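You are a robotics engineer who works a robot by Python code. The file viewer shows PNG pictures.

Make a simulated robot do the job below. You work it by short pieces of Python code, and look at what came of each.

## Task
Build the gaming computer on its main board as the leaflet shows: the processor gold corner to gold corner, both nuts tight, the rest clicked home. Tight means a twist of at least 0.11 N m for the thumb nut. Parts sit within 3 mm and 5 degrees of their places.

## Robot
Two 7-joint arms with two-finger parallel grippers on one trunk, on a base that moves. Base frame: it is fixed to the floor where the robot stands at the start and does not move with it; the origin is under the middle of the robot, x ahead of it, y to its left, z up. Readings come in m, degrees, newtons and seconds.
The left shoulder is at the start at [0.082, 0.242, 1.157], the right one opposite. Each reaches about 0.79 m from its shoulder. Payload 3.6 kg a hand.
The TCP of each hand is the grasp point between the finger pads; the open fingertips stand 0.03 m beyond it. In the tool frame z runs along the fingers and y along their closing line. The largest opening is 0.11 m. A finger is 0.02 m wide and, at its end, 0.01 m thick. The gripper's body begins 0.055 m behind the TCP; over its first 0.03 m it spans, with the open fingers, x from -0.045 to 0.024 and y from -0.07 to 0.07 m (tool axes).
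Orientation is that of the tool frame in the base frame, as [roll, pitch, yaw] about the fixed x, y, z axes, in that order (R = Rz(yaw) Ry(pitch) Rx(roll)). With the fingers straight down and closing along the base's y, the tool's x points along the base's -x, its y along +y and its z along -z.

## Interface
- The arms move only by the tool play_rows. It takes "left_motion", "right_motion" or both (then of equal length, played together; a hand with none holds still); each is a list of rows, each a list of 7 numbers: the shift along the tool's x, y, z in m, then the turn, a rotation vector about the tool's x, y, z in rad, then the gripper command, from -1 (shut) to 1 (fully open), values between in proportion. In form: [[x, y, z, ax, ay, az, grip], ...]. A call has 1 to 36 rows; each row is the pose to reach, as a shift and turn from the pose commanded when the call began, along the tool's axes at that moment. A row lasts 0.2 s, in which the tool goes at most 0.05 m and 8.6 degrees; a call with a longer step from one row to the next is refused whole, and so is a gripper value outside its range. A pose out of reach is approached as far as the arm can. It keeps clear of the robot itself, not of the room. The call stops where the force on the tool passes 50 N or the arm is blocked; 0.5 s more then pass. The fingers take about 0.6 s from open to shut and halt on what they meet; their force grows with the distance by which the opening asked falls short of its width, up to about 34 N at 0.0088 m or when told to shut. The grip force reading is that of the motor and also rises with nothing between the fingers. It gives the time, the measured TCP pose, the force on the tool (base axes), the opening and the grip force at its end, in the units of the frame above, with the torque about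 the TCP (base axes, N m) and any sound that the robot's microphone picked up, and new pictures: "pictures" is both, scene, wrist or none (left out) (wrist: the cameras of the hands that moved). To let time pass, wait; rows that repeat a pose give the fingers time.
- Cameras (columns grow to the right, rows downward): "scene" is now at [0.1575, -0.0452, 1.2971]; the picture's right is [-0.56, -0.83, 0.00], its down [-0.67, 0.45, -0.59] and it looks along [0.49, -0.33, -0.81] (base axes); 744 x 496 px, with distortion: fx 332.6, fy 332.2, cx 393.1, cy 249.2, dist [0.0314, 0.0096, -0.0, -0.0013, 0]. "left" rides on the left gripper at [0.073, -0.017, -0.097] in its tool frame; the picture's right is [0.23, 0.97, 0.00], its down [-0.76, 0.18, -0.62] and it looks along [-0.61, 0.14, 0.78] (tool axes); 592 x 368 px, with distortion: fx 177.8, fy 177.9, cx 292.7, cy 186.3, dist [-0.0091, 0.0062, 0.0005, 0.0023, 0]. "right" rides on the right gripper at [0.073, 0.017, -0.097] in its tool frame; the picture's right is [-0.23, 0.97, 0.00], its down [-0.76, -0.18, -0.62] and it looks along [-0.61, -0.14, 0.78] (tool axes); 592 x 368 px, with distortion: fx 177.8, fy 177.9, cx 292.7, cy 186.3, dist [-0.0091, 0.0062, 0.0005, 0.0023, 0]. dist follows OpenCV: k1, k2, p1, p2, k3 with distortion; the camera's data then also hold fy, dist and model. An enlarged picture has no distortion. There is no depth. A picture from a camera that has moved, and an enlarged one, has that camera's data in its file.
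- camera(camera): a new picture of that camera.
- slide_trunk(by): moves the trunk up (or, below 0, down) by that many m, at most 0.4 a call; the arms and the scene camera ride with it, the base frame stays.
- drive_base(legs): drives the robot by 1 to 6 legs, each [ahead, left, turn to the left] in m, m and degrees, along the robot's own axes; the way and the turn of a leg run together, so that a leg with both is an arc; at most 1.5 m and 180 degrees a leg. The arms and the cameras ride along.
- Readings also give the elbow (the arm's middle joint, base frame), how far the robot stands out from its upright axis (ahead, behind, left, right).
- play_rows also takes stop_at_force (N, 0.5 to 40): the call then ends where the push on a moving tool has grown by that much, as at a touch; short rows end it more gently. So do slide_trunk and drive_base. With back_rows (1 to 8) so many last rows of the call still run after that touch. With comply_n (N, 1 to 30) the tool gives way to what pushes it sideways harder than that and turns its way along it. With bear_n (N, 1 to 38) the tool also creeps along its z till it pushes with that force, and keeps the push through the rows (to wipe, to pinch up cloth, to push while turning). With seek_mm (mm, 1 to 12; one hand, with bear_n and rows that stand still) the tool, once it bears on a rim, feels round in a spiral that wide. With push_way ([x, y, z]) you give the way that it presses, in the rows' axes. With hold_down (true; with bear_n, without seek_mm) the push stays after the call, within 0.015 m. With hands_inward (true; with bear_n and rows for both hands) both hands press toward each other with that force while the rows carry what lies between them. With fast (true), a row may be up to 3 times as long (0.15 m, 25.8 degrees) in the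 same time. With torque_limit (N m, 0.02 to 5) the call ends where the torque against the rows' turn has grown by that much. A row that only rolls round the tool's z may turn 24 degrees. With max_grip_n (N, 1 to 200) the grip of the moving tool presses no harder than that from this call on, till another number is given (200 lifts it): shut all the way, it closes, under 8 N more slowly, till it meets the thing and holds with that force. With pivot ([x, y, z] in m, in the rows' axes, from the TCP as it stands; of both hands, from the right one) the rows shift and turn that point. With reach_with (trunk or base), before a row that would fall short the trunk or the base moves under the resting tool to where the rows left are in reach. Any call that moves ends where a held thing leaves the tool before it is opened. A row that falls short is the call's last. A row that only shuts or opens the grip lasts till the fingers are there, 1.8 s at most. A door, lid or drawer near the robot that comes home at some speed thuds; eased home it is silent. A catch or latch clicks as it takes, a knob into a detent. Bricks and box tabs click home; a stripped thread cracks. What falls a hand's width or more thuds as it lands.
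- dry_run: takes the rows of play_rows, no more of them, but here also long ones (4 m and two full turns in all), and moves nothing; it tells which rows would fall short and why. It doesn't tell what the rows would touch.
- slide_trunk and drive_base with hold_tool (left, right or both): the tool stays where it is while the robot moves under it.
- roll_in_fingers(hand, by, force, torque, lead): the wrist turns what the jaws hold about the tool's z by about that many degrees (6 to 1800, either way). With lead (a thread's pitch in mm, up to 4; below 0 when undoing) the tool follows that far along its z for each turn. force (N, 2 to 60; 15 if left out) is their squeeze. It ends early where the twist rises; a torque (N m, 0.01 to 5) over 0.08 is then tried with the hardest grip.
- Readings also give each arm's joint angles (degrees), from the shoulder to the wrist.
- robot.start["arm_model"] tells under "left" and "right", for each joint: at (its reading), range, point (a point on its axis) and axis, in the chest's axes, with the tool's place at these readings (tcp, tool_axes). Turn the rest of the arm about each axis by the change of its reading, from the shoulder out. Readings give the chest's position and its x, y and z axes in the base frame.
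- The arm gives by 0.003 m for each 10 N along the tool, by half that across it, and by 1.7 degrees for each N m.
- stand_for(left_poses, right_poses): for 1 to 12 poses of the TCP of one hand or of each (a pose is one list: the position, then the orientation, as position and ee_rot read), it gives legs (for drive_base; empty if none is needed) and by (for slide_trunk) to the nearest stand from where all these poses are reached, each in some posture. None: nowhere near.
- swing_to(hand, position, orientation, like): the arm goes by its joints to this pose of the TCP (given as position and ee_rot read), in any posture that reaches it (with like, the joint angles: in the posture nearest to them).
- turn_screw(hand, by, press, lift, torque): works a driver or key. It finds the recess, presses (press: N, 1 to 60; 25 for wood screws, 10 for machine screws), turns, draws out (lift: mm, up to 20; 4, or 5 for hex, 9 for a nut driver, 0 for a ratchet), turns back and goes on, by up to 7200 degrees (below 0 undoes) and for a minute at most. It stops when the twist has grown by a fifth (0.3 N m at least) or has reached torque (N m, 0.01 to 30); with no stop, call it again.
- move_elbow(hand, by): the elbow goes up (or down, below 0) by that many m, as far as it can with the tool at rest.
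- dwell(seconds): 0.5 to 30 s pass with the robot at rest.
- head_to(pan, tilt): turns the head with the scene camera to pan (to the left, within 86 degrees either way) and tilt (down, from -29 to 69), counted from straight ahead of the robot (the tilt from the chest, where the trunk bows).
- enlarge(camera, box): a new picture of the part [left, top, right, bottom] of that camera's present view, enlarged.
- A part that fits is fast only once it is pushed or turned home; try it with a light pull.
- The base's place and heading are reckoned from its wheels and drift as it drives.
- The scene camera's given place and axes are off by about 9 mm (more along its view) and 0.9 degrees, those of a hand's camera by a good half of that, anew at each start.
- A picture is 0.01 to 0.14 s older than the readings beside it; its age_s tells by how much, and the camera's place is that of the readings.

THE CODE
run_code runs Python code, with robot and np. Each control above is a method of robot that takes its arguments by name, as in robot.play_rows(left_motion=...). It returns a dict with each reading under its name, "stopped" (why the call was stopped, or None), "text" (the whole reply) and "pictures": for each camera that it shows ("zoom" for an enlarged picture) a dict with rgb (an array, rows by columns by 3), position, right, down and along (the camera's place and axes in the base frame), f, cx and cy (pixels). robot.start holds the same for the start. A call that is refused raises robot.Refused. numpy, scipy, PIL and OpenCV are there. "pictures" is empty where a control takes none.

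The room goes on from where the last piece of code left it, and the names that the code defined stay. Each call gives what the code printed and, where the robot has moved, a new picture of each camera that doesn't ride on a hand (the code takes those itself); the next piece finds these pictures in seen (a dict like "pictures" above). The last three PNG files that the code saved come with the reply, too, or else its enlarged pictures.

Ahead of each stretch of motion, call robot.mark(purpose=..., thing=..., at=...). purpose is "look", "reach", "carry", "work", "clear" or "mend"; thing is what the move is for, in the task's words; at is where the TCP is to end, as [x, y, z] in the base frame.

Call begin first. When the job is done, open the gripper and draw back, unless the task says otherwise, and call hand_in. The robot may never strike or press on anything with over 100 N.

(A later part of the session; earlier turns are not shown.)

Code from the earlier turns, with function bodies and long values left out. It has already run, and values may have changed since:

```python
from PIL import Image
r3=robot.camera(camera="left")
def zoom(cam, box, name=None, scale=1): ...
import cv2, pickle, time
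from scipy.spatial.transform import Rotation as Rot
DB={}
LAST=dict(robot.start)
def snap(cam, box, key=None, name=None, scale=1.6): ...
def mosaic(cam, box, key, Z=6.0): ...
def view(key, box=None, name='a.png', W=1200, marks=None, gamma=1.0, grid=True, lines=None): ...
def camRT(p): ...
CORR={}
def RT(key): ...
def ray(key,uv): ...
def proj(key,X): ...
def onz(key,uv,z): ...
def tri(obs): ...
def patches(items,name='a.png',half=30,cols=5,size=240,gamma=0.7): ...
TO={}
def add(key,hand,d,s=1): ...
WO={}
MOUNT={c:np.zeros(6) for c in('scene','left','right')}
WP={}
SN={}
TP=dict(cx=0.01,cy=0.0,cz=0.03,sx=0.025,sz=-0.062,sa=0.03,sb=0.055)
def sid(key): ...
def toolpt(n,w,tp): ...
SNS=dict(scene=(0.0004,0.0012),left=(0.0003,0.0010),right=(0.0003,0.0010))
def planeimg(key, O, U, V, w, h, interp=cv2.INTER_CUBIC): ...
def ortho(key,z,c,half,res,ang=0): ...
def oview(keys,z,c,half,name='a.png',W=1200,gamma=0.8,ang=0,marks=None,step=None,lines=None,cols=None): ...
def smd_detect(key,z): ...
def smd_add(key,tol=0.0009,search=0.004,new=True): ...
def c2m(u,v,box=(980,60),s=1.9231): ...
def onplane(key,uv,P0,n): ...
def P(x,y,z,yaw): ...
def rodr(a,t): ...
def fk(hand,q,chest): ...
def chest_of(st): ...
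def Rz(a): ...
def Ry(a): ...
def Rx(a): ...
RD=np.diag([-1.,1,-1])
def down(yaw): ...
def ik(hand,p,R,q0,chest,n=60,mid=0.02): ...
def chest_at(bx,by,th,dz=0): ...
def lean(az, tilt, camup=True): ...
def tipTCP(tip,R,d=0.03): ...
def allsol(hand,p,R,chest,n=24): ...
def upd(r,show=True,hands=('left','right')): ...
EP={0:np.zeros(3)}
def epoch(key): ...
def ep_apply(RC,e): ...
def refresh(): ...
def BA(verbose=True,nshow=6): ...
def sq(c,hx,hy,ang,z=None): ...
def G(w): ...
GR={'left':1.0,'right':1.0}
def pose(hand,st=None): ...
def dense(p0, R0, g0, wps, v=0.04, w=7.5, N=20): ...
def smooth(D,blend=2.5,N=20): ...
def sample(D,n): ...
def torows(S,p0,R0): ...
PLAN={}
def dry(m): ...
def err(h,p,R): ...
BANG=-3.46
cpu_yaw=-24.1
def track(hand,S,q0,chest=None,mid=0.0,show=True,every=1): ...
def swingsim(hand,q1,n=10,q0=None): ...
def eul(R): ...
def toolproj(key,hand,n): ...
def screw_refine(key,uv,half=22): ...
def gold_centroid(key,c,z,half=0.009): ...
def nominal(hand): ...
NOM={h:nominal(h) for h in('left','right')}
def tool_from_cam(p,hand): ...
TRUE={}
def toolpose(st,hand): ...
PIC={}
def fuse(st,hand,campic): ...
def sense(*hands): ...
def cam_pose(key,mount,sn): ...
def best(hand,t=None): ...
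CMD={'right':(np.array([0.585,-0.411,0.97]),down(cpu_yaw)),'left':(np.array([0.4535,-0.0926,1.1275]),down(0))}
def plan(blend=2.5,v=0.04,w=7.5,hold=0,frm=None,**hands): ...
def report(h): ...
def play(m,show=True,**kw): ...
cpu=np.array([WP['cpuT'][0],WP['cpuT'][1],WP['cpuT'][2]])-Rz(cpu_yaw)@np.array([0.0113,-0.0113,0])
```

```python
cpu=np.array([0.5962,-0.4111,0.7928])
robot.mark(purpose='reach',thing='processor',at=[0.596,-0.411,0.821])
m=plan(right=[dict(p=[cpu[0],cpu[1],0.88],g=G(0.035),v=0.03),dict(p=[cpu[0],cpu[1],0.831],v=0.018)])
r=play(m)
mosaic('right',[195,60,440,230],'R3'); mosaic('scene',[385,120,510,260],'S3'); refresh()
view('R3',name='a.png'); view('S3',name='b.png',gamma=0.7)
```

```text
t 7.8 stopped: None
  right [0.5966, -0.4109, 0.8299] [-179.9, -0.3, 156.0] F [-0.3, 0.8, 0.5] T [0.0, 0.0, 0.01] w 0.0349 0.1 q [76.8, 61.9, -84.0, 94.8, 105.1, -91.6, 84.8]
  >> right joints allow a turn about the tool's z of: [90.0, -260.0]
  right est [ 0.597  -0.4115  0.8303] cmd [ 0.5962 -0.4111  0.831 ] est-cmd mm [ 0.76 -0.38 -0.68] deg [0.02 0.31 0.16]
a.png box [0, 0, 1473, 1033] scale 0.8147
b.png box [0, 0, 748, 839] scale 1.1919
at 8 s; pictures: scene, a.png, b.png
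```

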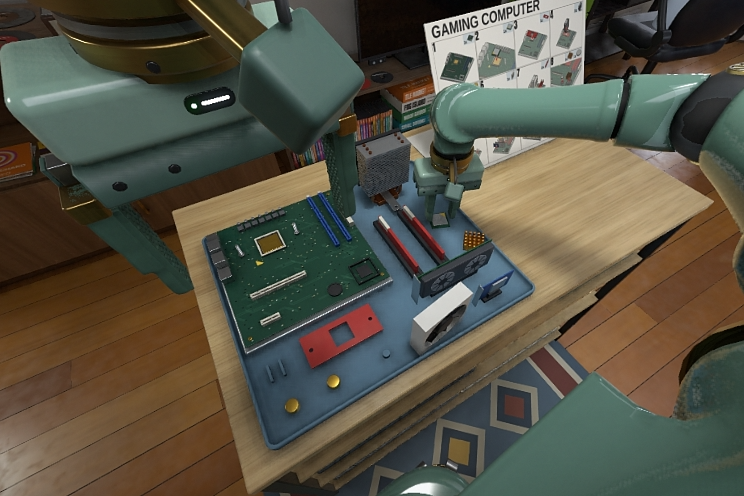

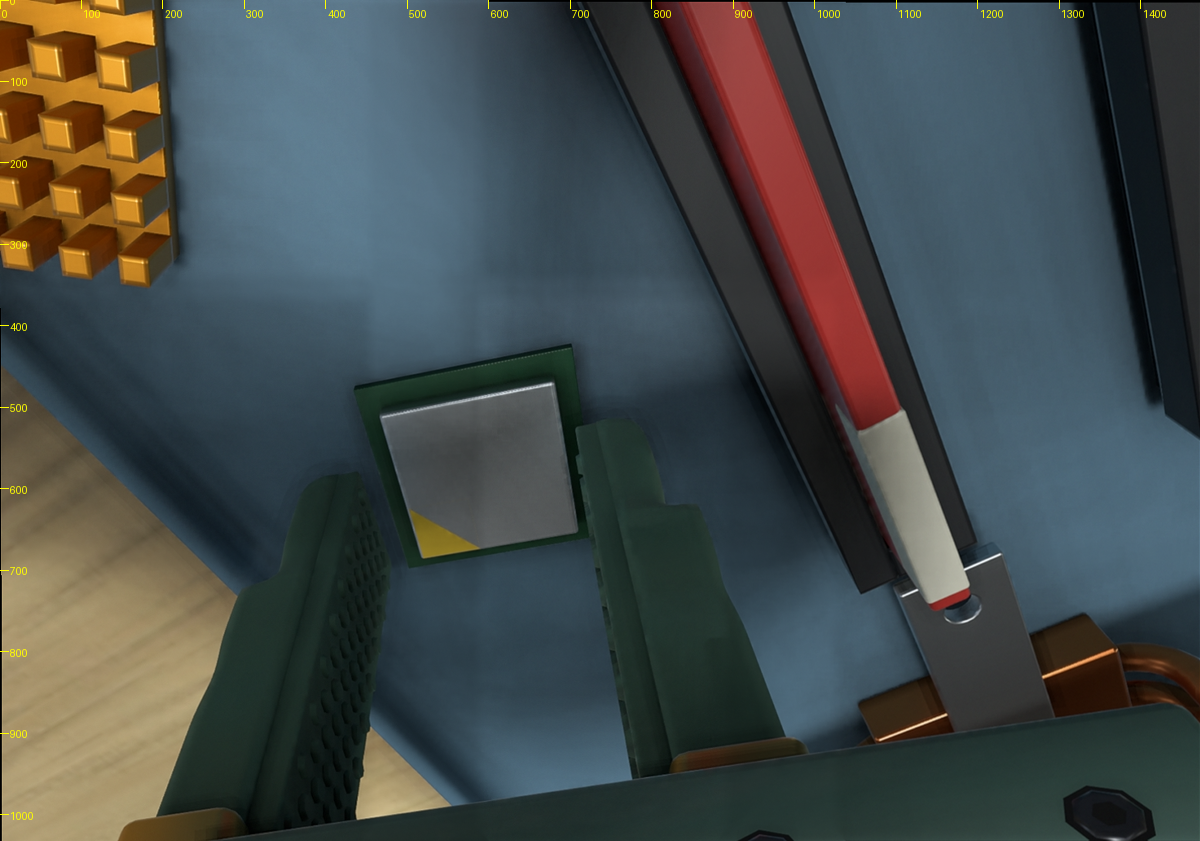

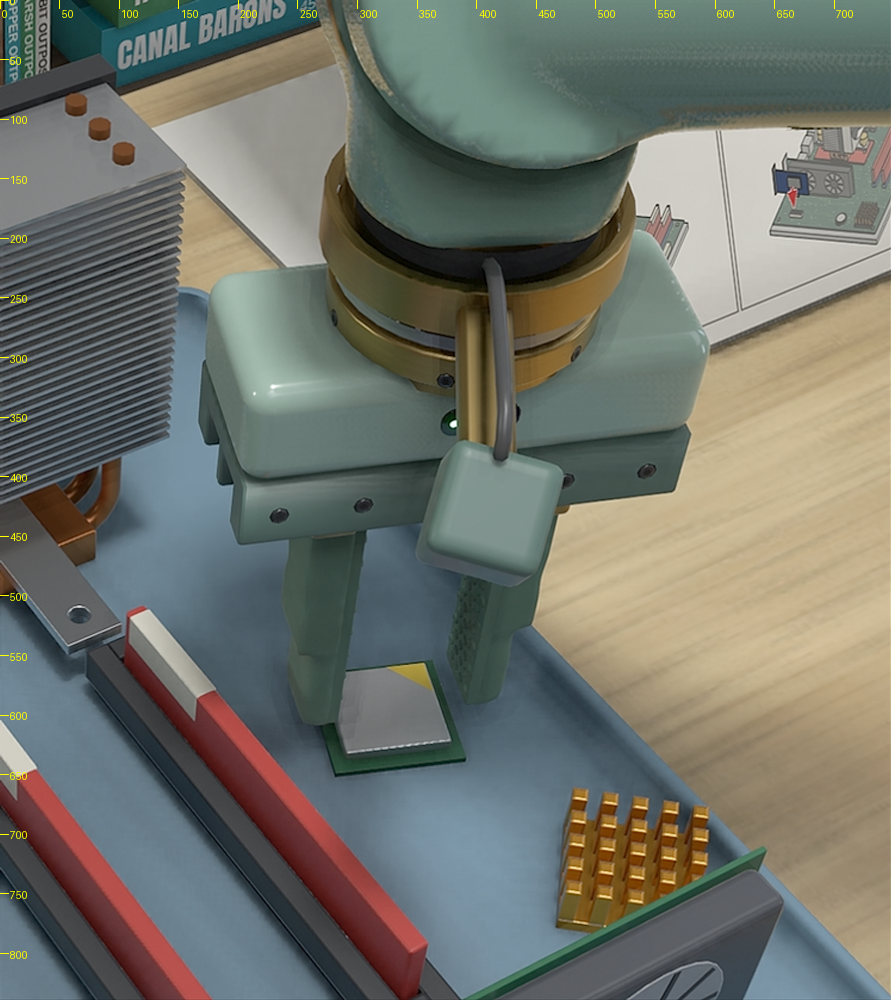

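```python
for n in('sb+','sa+','sb-'):
    uv=toolproj('S3','right',n); TO[('S3','right',n)]=screw_refine('S3',uv,15); print(n,uv,TO[('S3','right',n)])
add('R3','right',{'c+-':(358,471.5),'c++':(576.5,426)},.8147)
for k in('R3','S3'): WO['cpuT'][k]=gold_centroid(k,(0.602,-0.425),0.7928,0.011)
BA(nshow=2); report('right'); print(WP['cpuT'])
patches([(n,'R3',toolproj('R3','right',n)) for n in('c+-','c++')]+[(n,'S3',toolproj('S3','right',n)) for n in('c+-','c++','c--')],'a.png',half=20,cols=6,size=200)
cpu=WP['cpuT']-Rz(cpu_yaw)@np.array([0.0111,-0.0111,0]); print(cpu)
b1=oview(['S3','R3'],cpu[2],cpu,0.026,'b.png',W=1400,lines=[(sq(cpu,.015,.015,cpu_yaw),(255,0,255))])
b1=oview(['S3','R3'],cpu[2]-0.0032,cpu,0.026,'c.png',W=1400,lines=[(sq(cpu,.01875,.01875,cpu_yaw),(255,0,255))])
```

```text
sb+ [230.6566 431.4285] [233.994 432.281]
sa+ [301.2324 422.919 ] [304.561  423.6113]
sb- [539.2867 394.2163] [542.3897 394.9436]
rms 0.220 n 1504 it 4 EP {0: (array([ 1.96, -0.42]), np.float64(0.068))}
scene [-12.78  -5.11   8.97] [-0.7   -0.574  0.234] sd [0.49 0.47 0.64] [0.039 0.052 0.048]
left [4.63 5.63 9.69] [-0.625  0.125 -0.4  ] sd [0.09 0.29 0.47] [0.048 0.044 0.04 ]
right [ 0.16  0.27 -1.83] [ 0.034 -0.262  0.437] sd [0.11 0.29 0.47] [0.044 0.042 0.044]
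{'cx': 9.66, 'cy': 0.72, 'cz': 30.01, 'sx': 23.14, 'sz': -63.87, 'sa': 25.2, 'sb': 45.91}
{'fan': (0.8781, 0.9), 'nut': (0.8053, 1.08), 'pl': (0.7979, 1.48), 'scr': (0.812, 1.23), 'smd': (0.8111, 0.66)}
(7.8, 'right') [-0.38 -0.43  0.  ] [ 0.001 -0.003  0.001]
(7.8, 'scene') [ 0.01 -0.02  0.03] [-0.006  0.003 -0.003]
[(('s', (5.5, 'right')), 1.7), (('m', 'scene'), -1.6), (('m', 'left'), 1.3), (('m', 'left'), -1.3), (('s', (0.0, 'left')), -1.2), (('smd12', 'S0'), 1.2)]
  right est [ 0.5966 -0.4119  0.8303] cmd [ 0.5962 -0.4111  0.831 ] est-cmd mm [ 0.38 -0.81 -0.67] deg [0.02 0.31 0.16]
[ 0.602  -0.4256  0.7928]
a.png scale 5.0 cell 200
[ 0.5964 -0.4109  0.7928]
b.png mm/px 0.0743 cell 700 700 centre [ 0.5964 -0.4109]
c.png mm/px 0.0743 cell 700 700 centre [ 0.5964 -0.4109]
at 8 s; pictures: a.png, b.png, c.png
```

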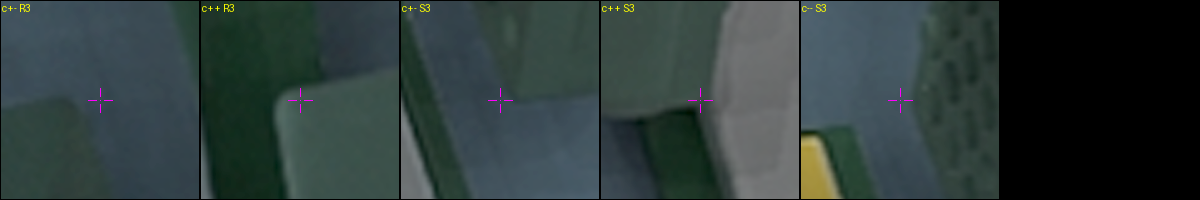

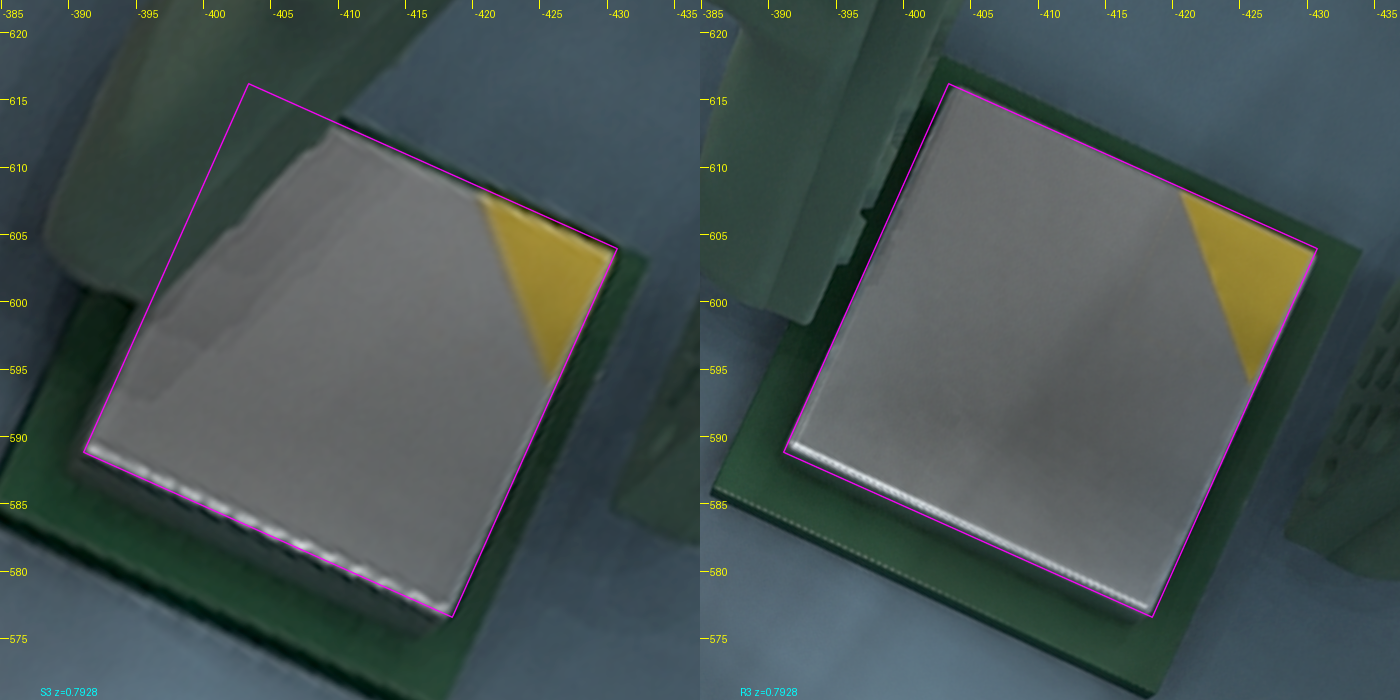

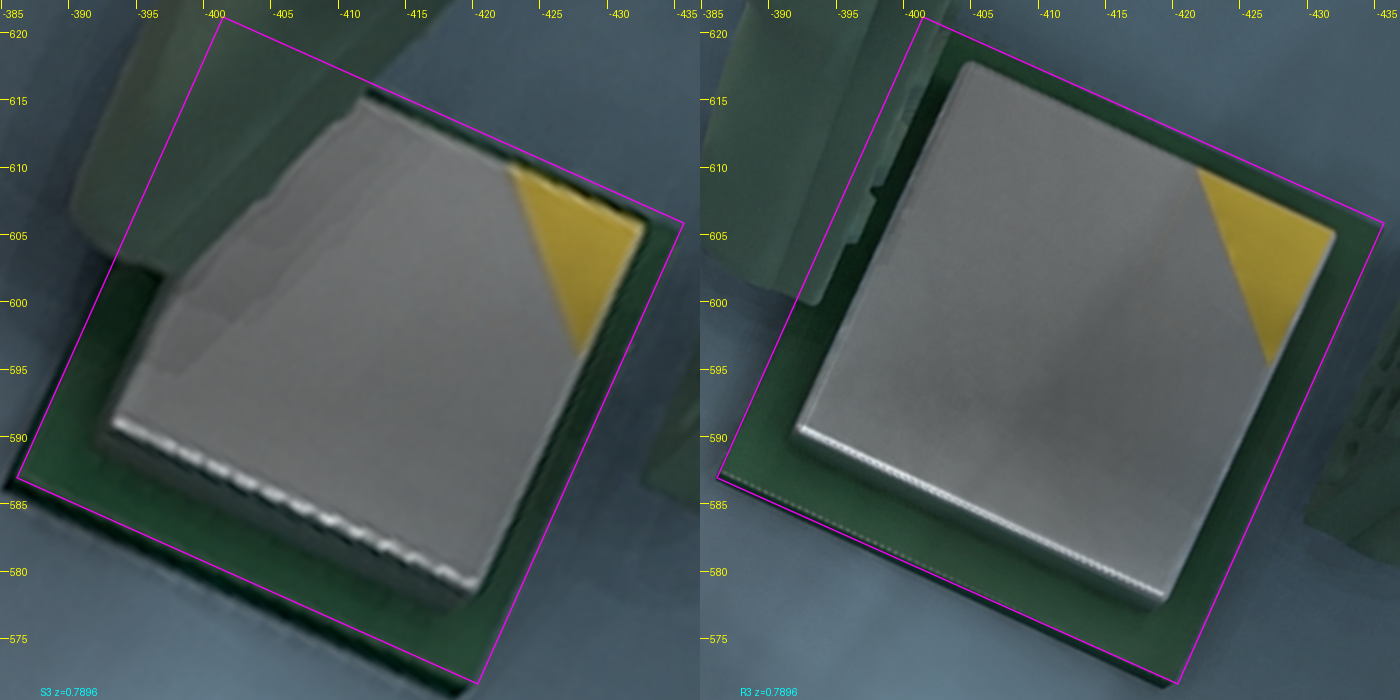

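```python
def toolproj(key,hand,n):
    p=DB[key]; t,Rt=best(hand,sid(key)); return proj(key,t+Rt@toolpt(n,p['state'][hand+'_gripper_width'],TP))
def aim(h,p,R=None):
    # command that brings the estimated true pose to p (and R)
    e,Re=best(h); c,Rc=CMD[h]
    return dict(p=c+(np.asarray(p)-e),R=Rc if R is None else R@Re.T@Rc)
wp=aim('right',[0.5964,-0.4109,0.8201],down(cpu_yaw)); print(wp['p'])
m=plan(right=[dict(**wp,v=0.004)],blend=1.5,hold=2)
r=play(m)
if abs(r['right_contact_force'][2])<4:
    m=plan(right=[dict(g=-1,n=1)],blend=0.05,hold=2)
    r=play(m,max_grip_n=18)
mosaic('right',[235,100,335,200],'R4'); mosaic('scene',[385,150,510,233],'S4'); refresh()
view('R4',name='a.png',W=800); view('S4',name='b.png',gamma=0.7)
```

```text
[ 0.596  -0.4101  0.8208]
t 9.0 stopped: None
  right [0.595, -0.4116, 0.8216] [-179.8, 0.1, 155.6] F [-1.3, -0.4, 1.1] T [-0.01, 0.01, -0.02] w 0.0349 0.1 q [75.6, 61.6, -84.2, 94.8, 103.2, -89.9, 85.2]
  >> right joints allow a turn about the tool's z of: [90.0, -260.0]
  right est [ 0.595  -0.4104  0.8214] cmd [ 0.596  -0.4101  0.8208] est-cmd mm [-0.98 -0.32  0.64] deg [-0.24  0.28 -0.12]
t 10.0 stopped: None
  right [0.5951, -0.4115, 0.8215] [179.8, 0.2, 155.6] F [0.4, 0.5, 0.0] T [-0.04, 0.0, 0.03] w 0.029 15.5 q [75.4, 61.7, -84.0, 94.8, 103.2, -89.4, 84.8]
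  >> right joints allow a turn about the tool's z of: [90.0, -260.0]
  right est [ 0.5947 -0.4108  0.8207] cmd [ 0.596  -0.4101  0.8208] est-cmd mm [-1.29 -0.72 -0.11] deg [ 0.12  0.   -0.09]
a.png box [0, 0, 602, 610] scale 1.3289
b.png box [0, 0, 748, 498] scale 1.6043
at 10 s; pictures: scene, a.png, b.png
```

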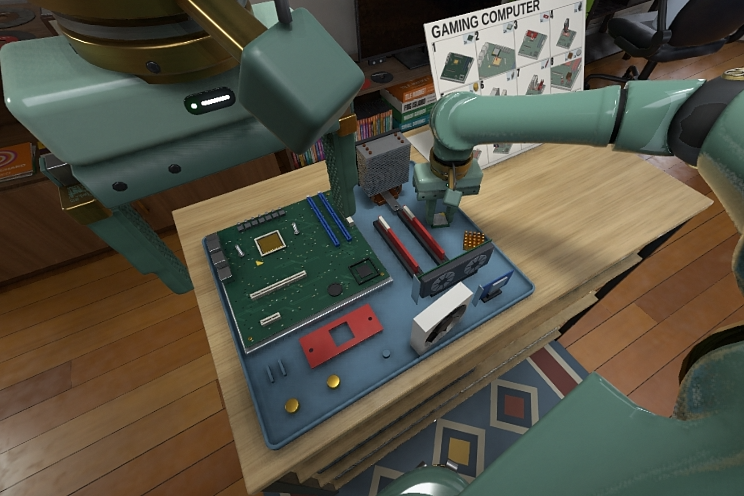

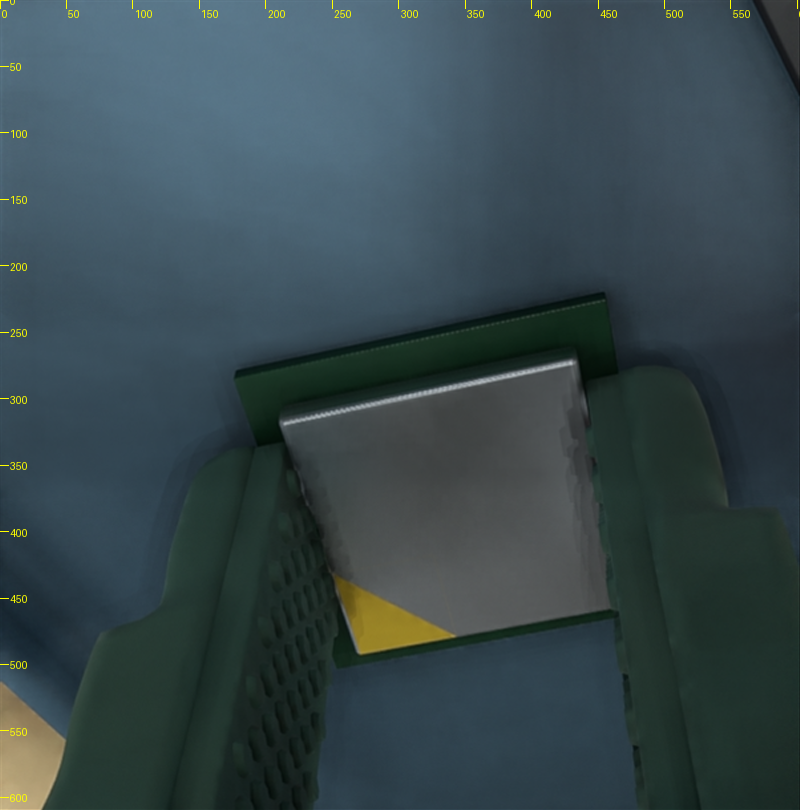

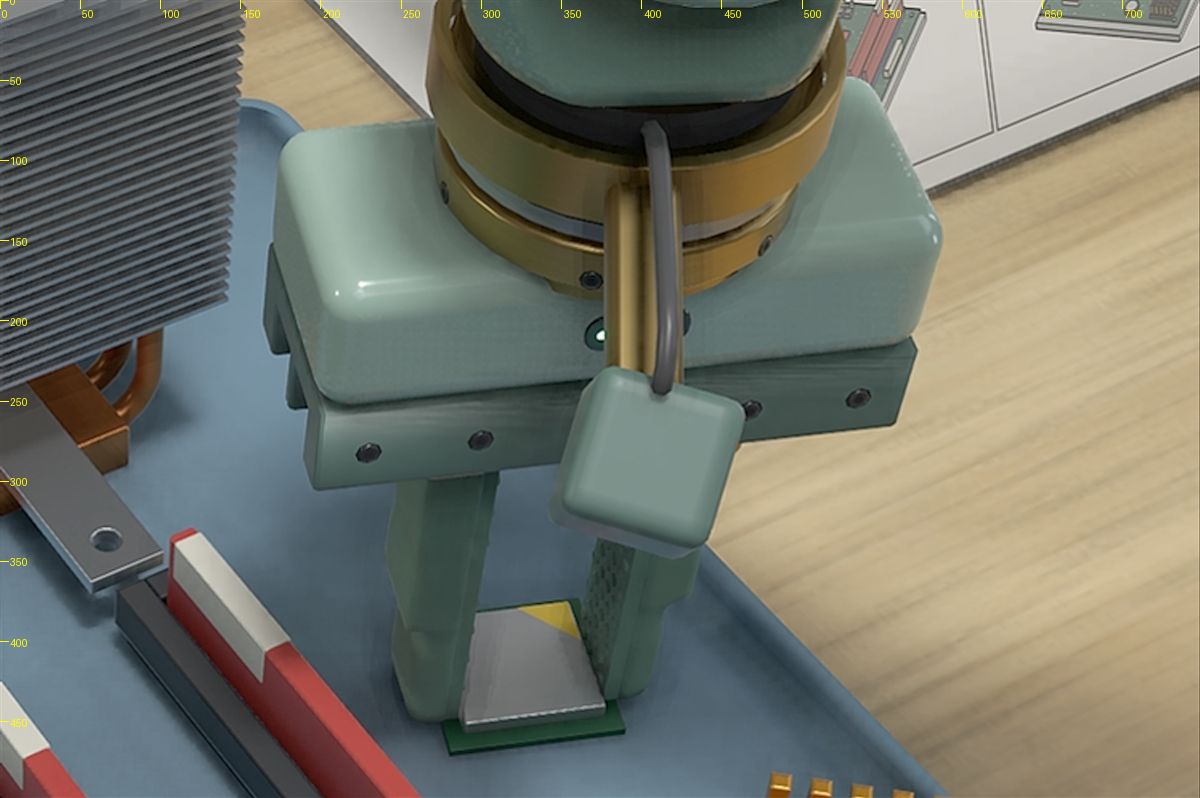

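```python
def refresh():
    for k,p in DB.items():
        if 'virt' not in p: CORR[k]=ep_apply(cam_pose(k,MOUNT[p['cam']],SN.get((sid(k),p['cam']))),EP.get(epoch(k)))
    for k,p in DB.items():
        if 'virt' in p:
            k0,h,R0=p['virt']; R,C=CORR[k0]; t,Rt=best(h,sid(k0)); Q=Rt@R0.T   # hand frame, upright when the tool has orientation R0
            CORR[k]=(R@Q,Q.T@(C-t))
def hkey(k,h='right',R0=None):
    DB[k+'@']=dict(DB[k],virt=(k,h,RD if R0 is None else R0)); refresh(); return k+'@'
def addscrews(k,h='right',ns=('sb+','sa+','sb-'),half=15):
    for n in ns:
        uv=toolproj(k,h,n); TO[(k,h,n)]=screw_refine(k,uv,half); print(k,n,np.round(TO[(k,h,n)]-uv,1))
addscrews('S4')
BA(False); report('right')
hkey('R4');hkey('S4')
X,e=tri({'R4@':gold_centroid('R4@',(0.0115,-0.011),-0.0275,0.009),'S4@':gold_centroid('S4@',(0.0115,-0.011),-0.0275,0.009)}); print(X,e)
c=np.array([0.001,0,-0.0275])
oview(['S4@','R4@'],c[2],(0,0),0.024,'b.png',W=1400,lines=[(sq(c,.015,.015,0),(255,0,255))],gamma=0.6)
```

```text
S4 sb+ [-3.3 -1. ]
S4 sa+ [-3.2 -1. ]
S4 sb- [-3.7 -0.9]
  right est [ 0.5949 -0.4107  0.8207] cmd [ 0.596  -0.4101  0.8208] est-cmd mm [-1.12 -0.59 -0.1 ] deg [ 0.12  0.   -0.09]
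[ 0.0128 -0.0107 -0.0276] [np.float64(0.18476681260877773), np.float64(0.1847668126087541)]
b.png mm/px 0.0686 cell 700 700 centre [0 0]
at 10 s; pictures: b.png
```

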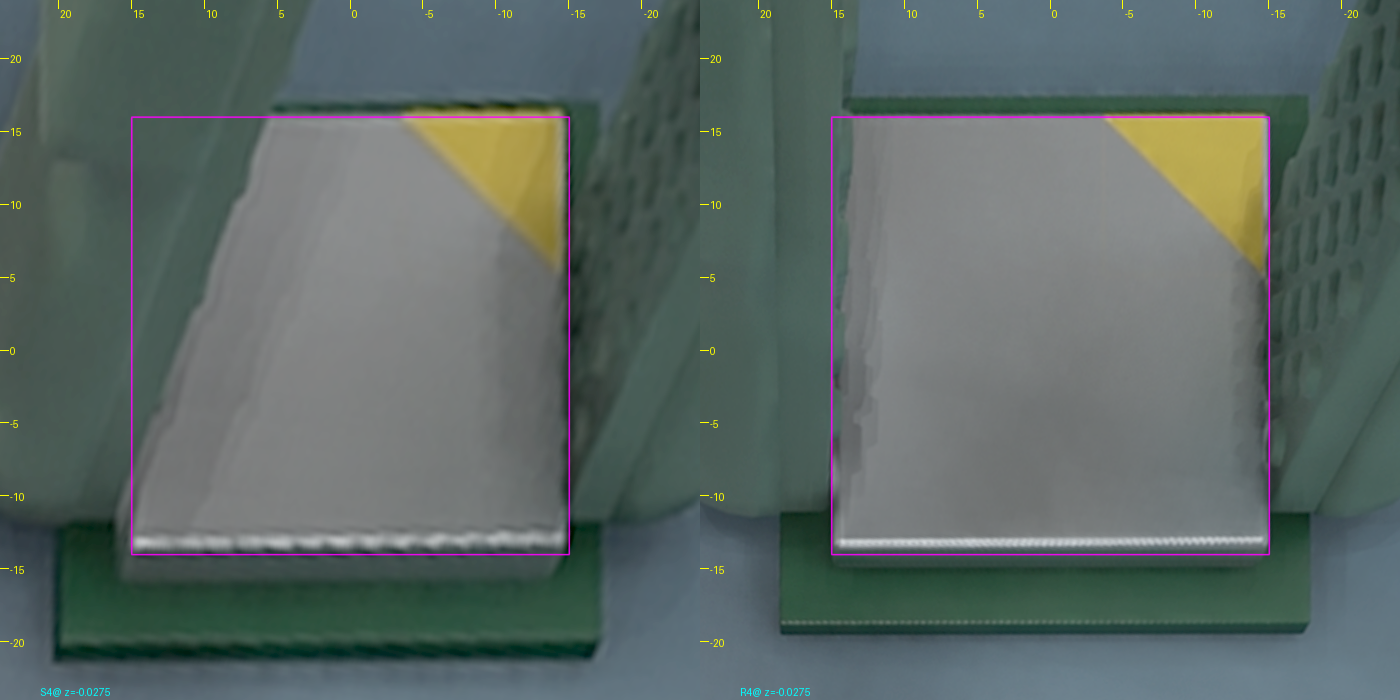

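```python
def undist(p):
    K=np.array([[p['f'],0,p['cx']],[0,p.get('fy',p['f']),p['cy']],[0,0,1]])
    return K,np.array(p['dist'])
def rawray(p,uv):
    K,D=undist(p); x=cv2.undistortPoints(np.array([[uv]],float),K,D)[0,0]; R,C=camRT(p); d=R.T@np.r_[x,1]; return C,d/np.linalg.norm(d)
def rawtri(*o):
    A=np.zeros((3,3));b=np.zeros(3)
    for p,uv in o:
        C,d=rawray(p,uv); P_=np.eye(3)-np.outer(d,d);A+=P_;b+=P_@C
    return np.linalg.solve(A,b)
pa=r3['pictures']['left']; pb=PIC['left']
print('stool seat edge',rawtri((pa,(909/2,85/2)),(pb,(983/2,14/2))))
print('sticker',rawtri((pa,(997/2,424/2)),(pb,(1072/2,384/2))),rawtri((pa,(924/2,476/2)),(pb,(979/2,446/2))))
print('desk corner',rawtri((pa,(872/2,474/2)),(pb,(897/2,468/2))))
Rl=lean(100,42,camup=False); pl=tipTCP([0.50,0.085,0.89],Rl)
sock=np.array([0.7045,-0.1065])
Rpl=down(BANG+180)
hover=np.r_[sock,0]-Rz(BANG+180)@np.array([0.0013,0.0001,0])+[0,0,0.858]
wr=[dict(p=[0.595,-0.408,0.88],v=0.025),dict(p=[0.60,-0.36,0.935],R=down(10)),dict(p=[0.64,-0.23,0.94],R=down(95)),dict(p=[hover[0],hover[1],0.91],R=Rpl),dict(p=hover,v=0.02)]
wl=[dict(p=[0.50,0.02,1.06],R=lean(150,15,False)),dict(p=pl,R=Rl,g=G(0.035)),dict(n=12)]
m=plan(right=wr,left=wl,w=8.3); print(len(m['right_motion']))
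track('left',PLAN['left'],LAST['left_joint angles'],every=3)
track('right',PLAN['right'],LAST['right_joint angles'],every=5)
dry(m);
```

```text
stool seat edge [0.1245 0.5473 0.3275]
sticker [0.5873 0.8218 0.7408] [0.7718 0.8417 0.7292]
desk corner [1.5339 1.8487 0.0491]
32
1 [ 0.455 -0.089  1.125] [136.   5. -95. 102. 155. -98. 122.] e 0.0 [0.44 0.2  1.34]
4 [ 0.476 -0.039  1.095] [130.  16. -94. 115. 140. -96. 112.] e 0.0 [0.46 0.26 1.31]
7 [0.498 0.02  1.053] [118.  31. -91. 128. 122. -95.  95.] e 0.0 [0.46 0.34 1.24]
10 [0.499 0.053 1.003] [100.  46. -86. 137. 103. -86.  69.] e 0.0 [0.43 0.41 1.16]
13 [0.497 0.082 0.951] [ 83.  60. -82. 137.  93. -66.  29.] e 0.0 [0.36 0.46 1.11]
16 [0.497 0.104 0.914] [ 73.  66. -82. 131.  98. -52.  -6.] e 0.0 [0.33 0.48 1.09]
19 [0.497 0.105 0.912] [ 73.  66. -82. 131.  99. -52.  -8.] e 0.0 [0.33 0.48 1.09]
22 [0.497 0.105 0.912] [ 73.  66. -82. 131.  99. -52.  -8.] e 0.0 [0.33 0.48 1.09]
25 [0.497 0.105 0.912] [ 73.  66. -82. 131.  99. -52.  -8.] e 0.0 [0.33 0.48 1.09]
28 [0.497 0.105 0.912] [ 73.  66. -82. 131.  99. -52.  -8.] e 0.0 [0.33 0.48 1.09]
31 [0.497 0.105 0.912] [ 73.  66. -82. 131.  99. -52.  -8.] e 0.0 [0.33 0.48 1.09]
32 [0.497 0.105 0.912] [ 73.  66. -82. 131.  99. -52.  -8.] e 0.0 [0.33 0.48 1.09]
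1 [ 0.596 -0.41   0.826] [ 76.  62. -84.  95. 104. -91.  85.] e 0.0 [ 0.35 -0.54  1.09]
6 [ 0.598 -0.381  0.911] [  86.   62.  -82.  102.  116. -106.   78.] e 0.0 [ 0.36 -0.54  1.12]
11 [ 0.612 -0.32   0.937] [  87.   53.  -78.  101.  120. -114.   49.] e 0.0 [ 0.4  -0.51  1.12]
16 [ 0.632 -0.258  0.939] [  85.   42.  -74.   97.  120. -120.   16.] e 0.0 [ 0.43 -0.47  1.1 ]
21 [ 0.659 -0.195  0.932] [  82.   29.  -69.   86.  117. -125.  -21.] e 0.0 [ 0.47 -0.41  1.08]
26 [ 0.692 -0.133  0.916] [  79.   13.  -62.   70.  108. -129.  -65.] e 0.0 [ 0.48 -0.33  1.06]
31 [ 0.706 -0.106  0.862] [  74.    5.  -60.   57.   94. -120.  -93.] e 0.0 [ 0.48 -0.28  1.03]
32 [ 0.706 -0.106  0.858] [  74.    5.  -60.   57.   94. -119.  -94.] e 0.0 [ 0.48 -0.28  1.03]
rows 32 | every row is in reach
at 10 s; pictures: scene
```

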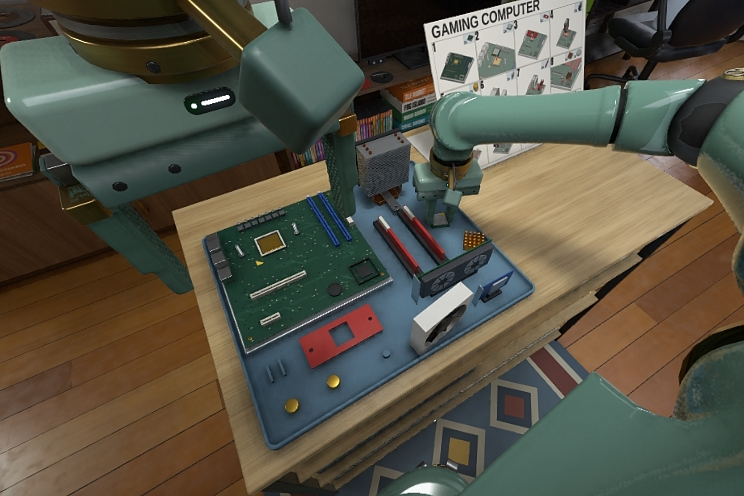

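```python
pl=tipTCP([0.51,0.085,0.94],Rl); hover[2]=0.855
wr[-1]['p']=hover
wl=[dict(p=[0.50,0.02,1.07],R=lean(150,15,False),w=6),dict(p=pl,R=Rl,g=G(0.035),w=6),dict(n=9)]
m=plan(right=wr,left=wl,w=8.0); print(len(m['right_motion']))
robot.mark(purpose='carry',thing='processor',at=[0.706,-0.1065,0.846])
r=play(m)
Image.fromarray(np.vstack([PIC['left']['rgb'],PIC['right']['rgb']])).resize((888,1104)).save('a.png')
```

```text
33
t 15.0 stopped: stopped in row 23 (right hand): the held thing left the tool; the commanded pose is now the measured one
  right [0.6563, -0.1996, 0.9358] [179.6, 0.2, -64.5] F [0.4, -0.6, 0.5] T [-0.02, 0.02, 0.04] w 0.01 0.1 q [83.9, 29.8, -72.1, 86.8, 118.2, -122.7, -19.3]
  left [0.5063, 0.1043, 0.9673] [-179.9, 42.0, 100.3] F [-0.8, 0.2, 0.0] T [-0.02, 0.02, 0.02] w 0.0353 0.1 q [77.3, 66.7, -75.6, 131.9, 108.7, -59.5, -4.6]
  >> left joints allow a turn about the tool's z of: [170.0, -180.0]
  >> right joints allow a turn about the tool's z of: [230.0, -170.0]
  >> heard: thud
  >> stopped in row 23 (right hand): the held thing left the tool; the commanded pose is now the measured one
  right est [ 0.6568 -0.1995  0.9354] cmd [ 0.7058 -0.1065  0.855 ] est-cmd mm [-49.01 -93.02  80.44] deg [ -0.3    0.42 -61.02]
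  !! stopped; CMD to be re-estimated
  left est [0.5061 0.1054 0.9678] cmd [0.5065 0.1048 0.9623] est-cmd mm [-0.46  0.68  5.49] deg [-0.12  0.11  0.19]
  !! stopped; CMD to be re-estimated
at 15 s; pictures: scene, a.png
```

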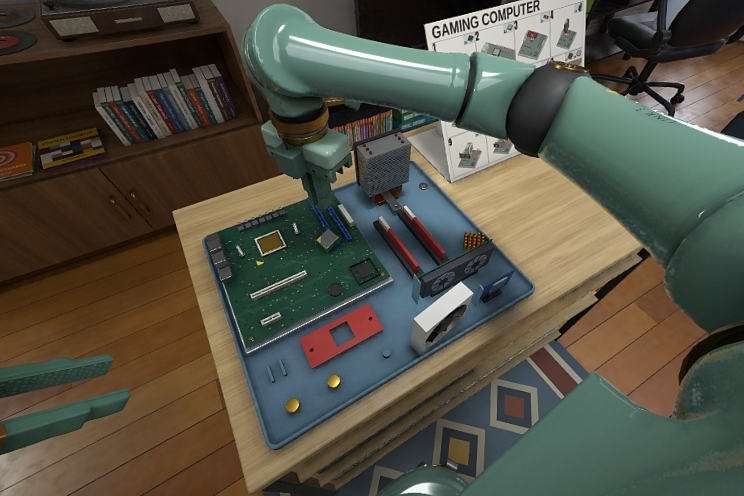

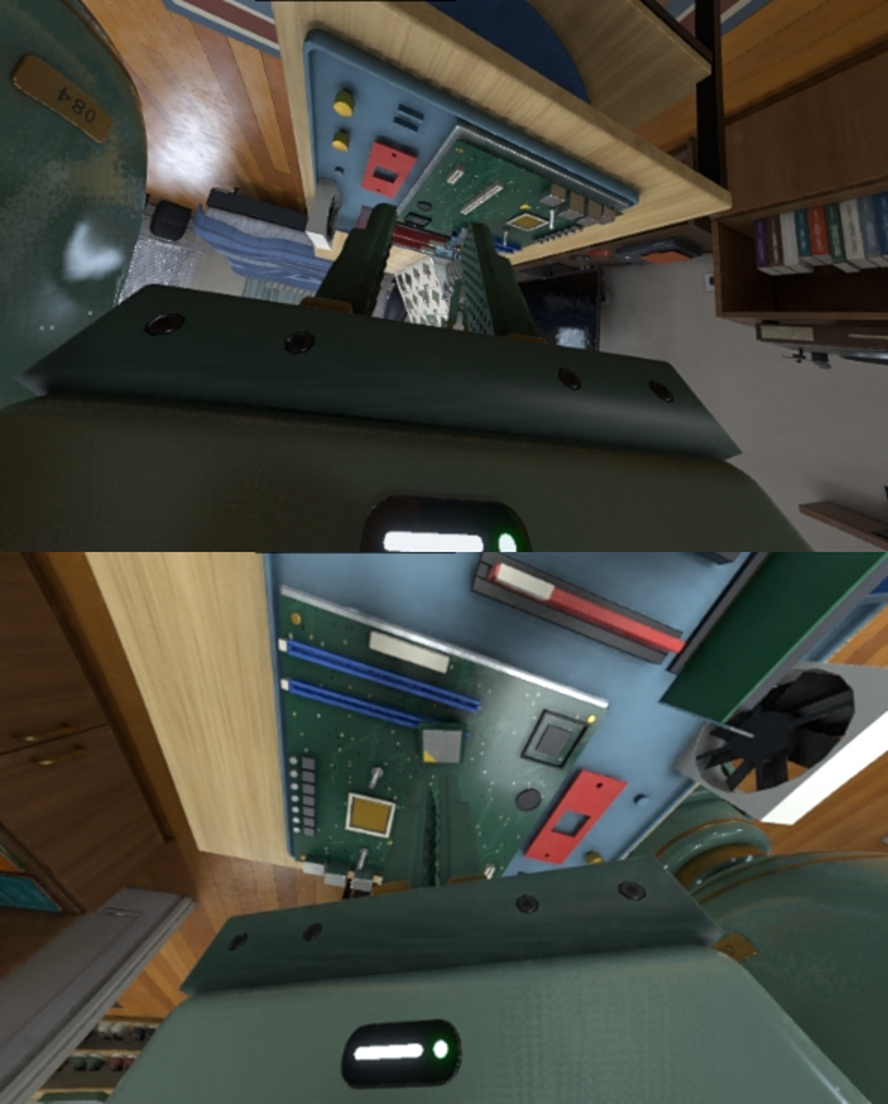

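```python
mosaic('right',[150,10,450,230],'R5'); mosaic('scene',[200,60,420,360],'S5'); mosaic('left',[190,10,440,190],'L5'); refresh()
for k in('S5','R5','L5'): smd_add(k,tol=0.0012,search=0.005,new=False)
BA(nshow=3); report('right'); report('left')
view('R5',name='a.png',W=1500,gamma=0.7); view('S5',name='b.png',gamma=0.7); view('L5',name='c.png',gamma=0.7)
```

```text
S5 found 95 matched 95 shift mm [0.14 0.07]
R5 found 56 matched 53 shift mm [0.44 0.47]
L5 found 49 matched 43 shift mm [-1.28  4.13]
rms 0.237 n 1924 it 4 EP {0: (array([ 2.19, -0.64]), np.float64(0.068))}
scene [-12.7   -5.37   9.  ] [-0.718 -0.606  0.23 ] sd [0.4 0.4 0.6] [0.031 0.038 0.038]
left [4.68 5.82 9.42] [-0.638  0.155 -0.401] sd [0.08 0.26 0.41] [0.031 0.036 0.033]
right [ 0.15  0.45 -2.07] [ 0.037 -0.262  0.439] sd [0.1  0.26 0.41] [0.029 0.034 0.036]
{'cx': 9.65, 'cy': 0.72, 'cz': 29.74, 'sx': 23.19, 'sz': -64.2, 'sa': 25.18, 'sb': 45.87}
{'fan': (0.879, 0.81), 'nut': (0.8064, 0.95), 'pl': (0.7989, 1.39), 'scr': (0.8131, 1.12), 'smd': (0.8122, 0.43)}
(15.0, 'left') [ 0.    0.27 -0.88] [ 0.031  0.012 -0.005]
(15.0, 'right') [ 0.03  0.51 -0.09] [ 0.008 -0.006  0.027]
(15.0, 'scene') [0.22 0.09 0.03] [-0.016  0.007  0.005]
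[(('smd50', 'R5'), -3.2), (('s', (15.0, 'left')), -2.0), (('s', (7.8, 'right')), -1.6), (('m', 'scene'), -1.6), (('s', (5.5, 'right')), 1.5), (('m', 'left'), -1.3)]
  right est [ 0.6568 -0.199   0.9354] cmd [ 0.7058 -0.1065  0.855 ] est-cmd mm [-48.98 -92.5   80.36] deg [ -0.29   0.42 -61.  ]
  left est [0.5061 0.1057 0.9669] cmd [0.5065 0.1048 0.9623] est-cmd mm [-0.46  0.95  4.61] deg [-0.09  0.12  0.19]
a.png box [0, 0, 1805, 1336] scale 0.7485
b.png box [0, 0, 1309, 1791] scale 0.5583
c.png box [0, 0, 1504, 1093] scale 0.7979
at 15 s; pictures: a.png, b.png, c.png
```

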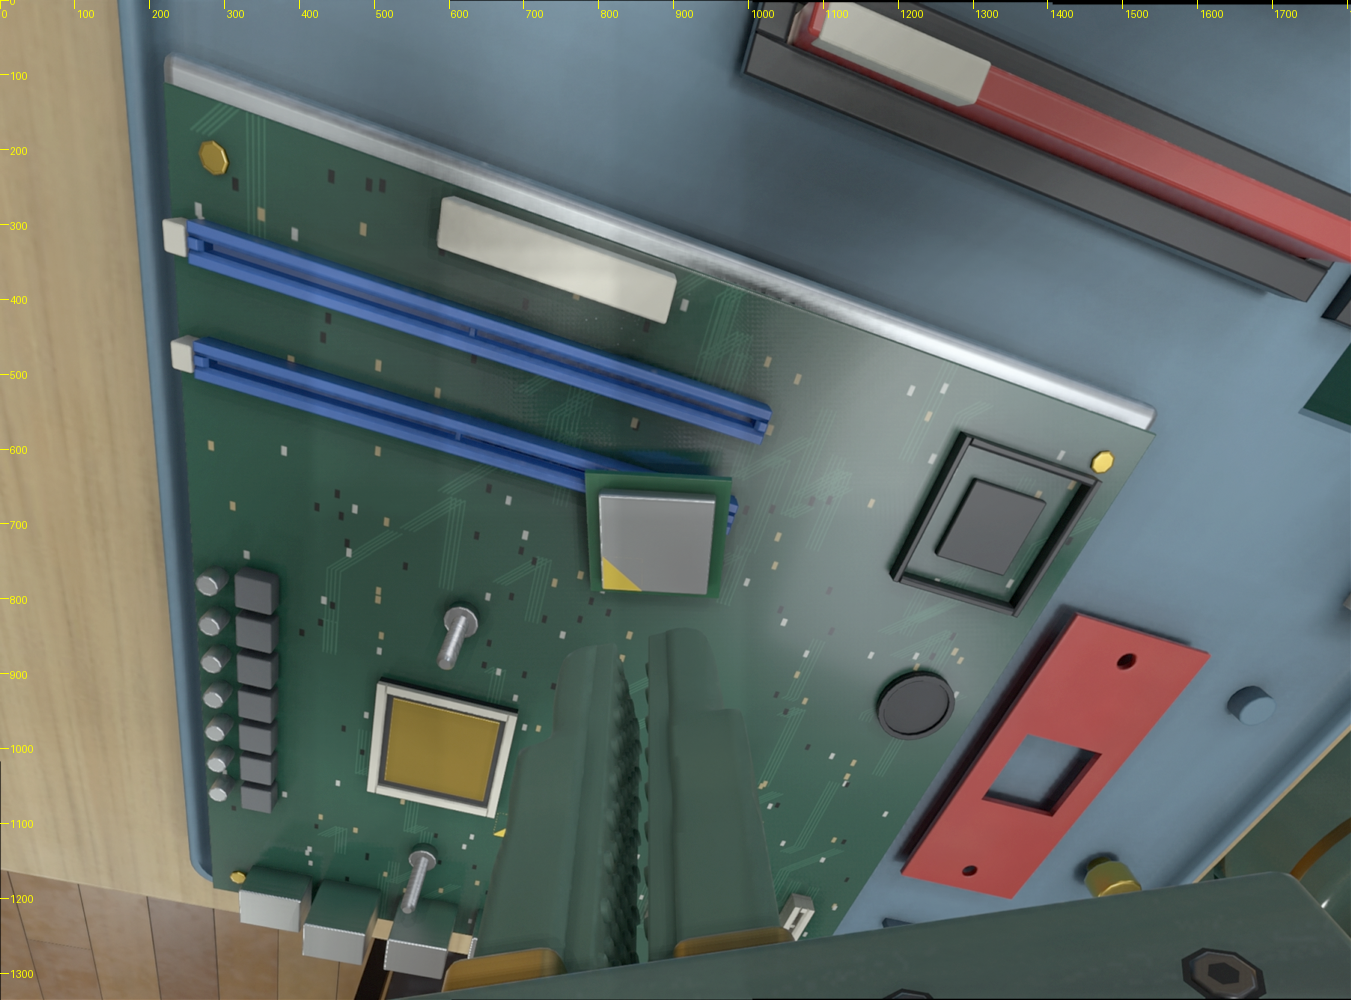

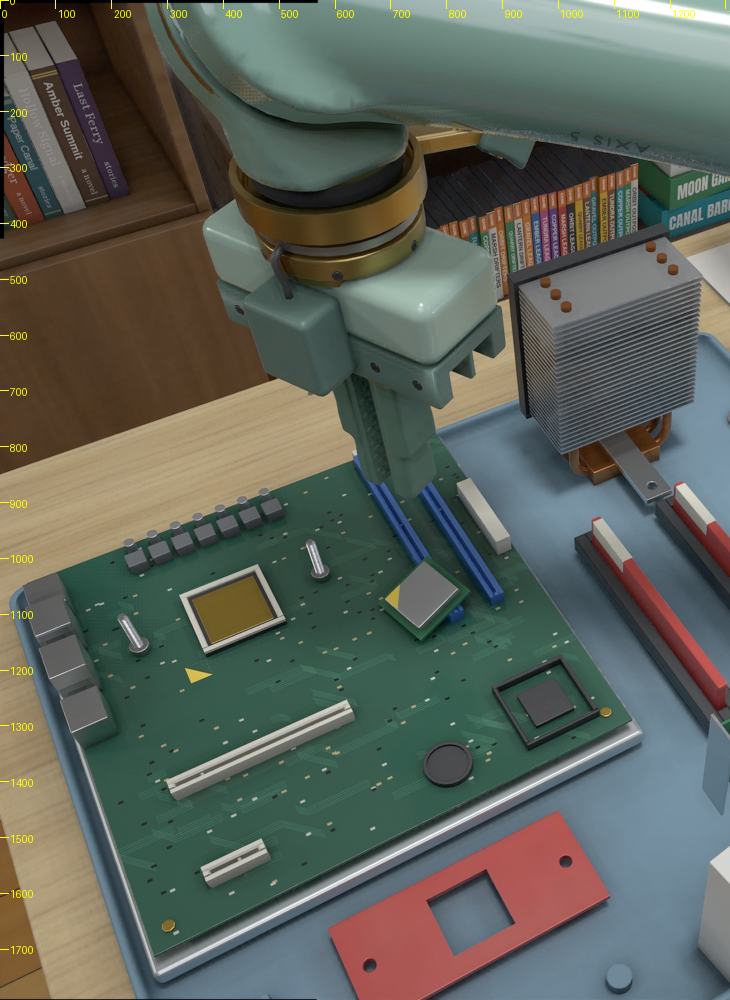

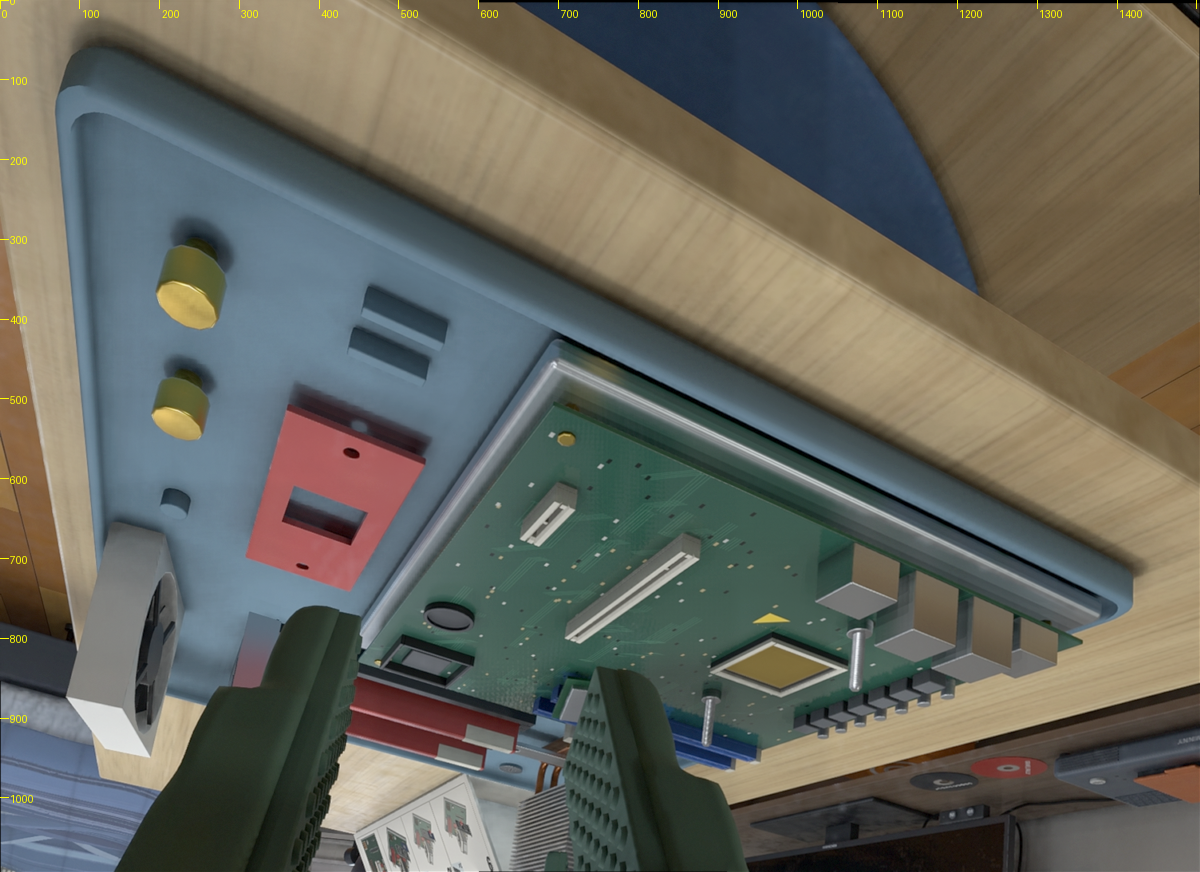

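```python
view('R5',[740,580,1040,850],name='a.png',W=1000,gamma=0.7); view('S5',[660,980,880,1170],name='b.png',W=1000,gamma=0.7)
oview(['R5','S5'],0.819,(0.652,-0.195),0.04,'c.png',W=1500,gamma=0.7)
```

```text
a.png box [740, 580, 1040, 850] scale 3.3333
b.png box [660, 980, 880, 1170] scale 4.5455
c.png mm/px 0.1067 cell 750 750 centre [ 0.652 -0.195]
at 15 s; pictures: a.png, b.png, c.png
```

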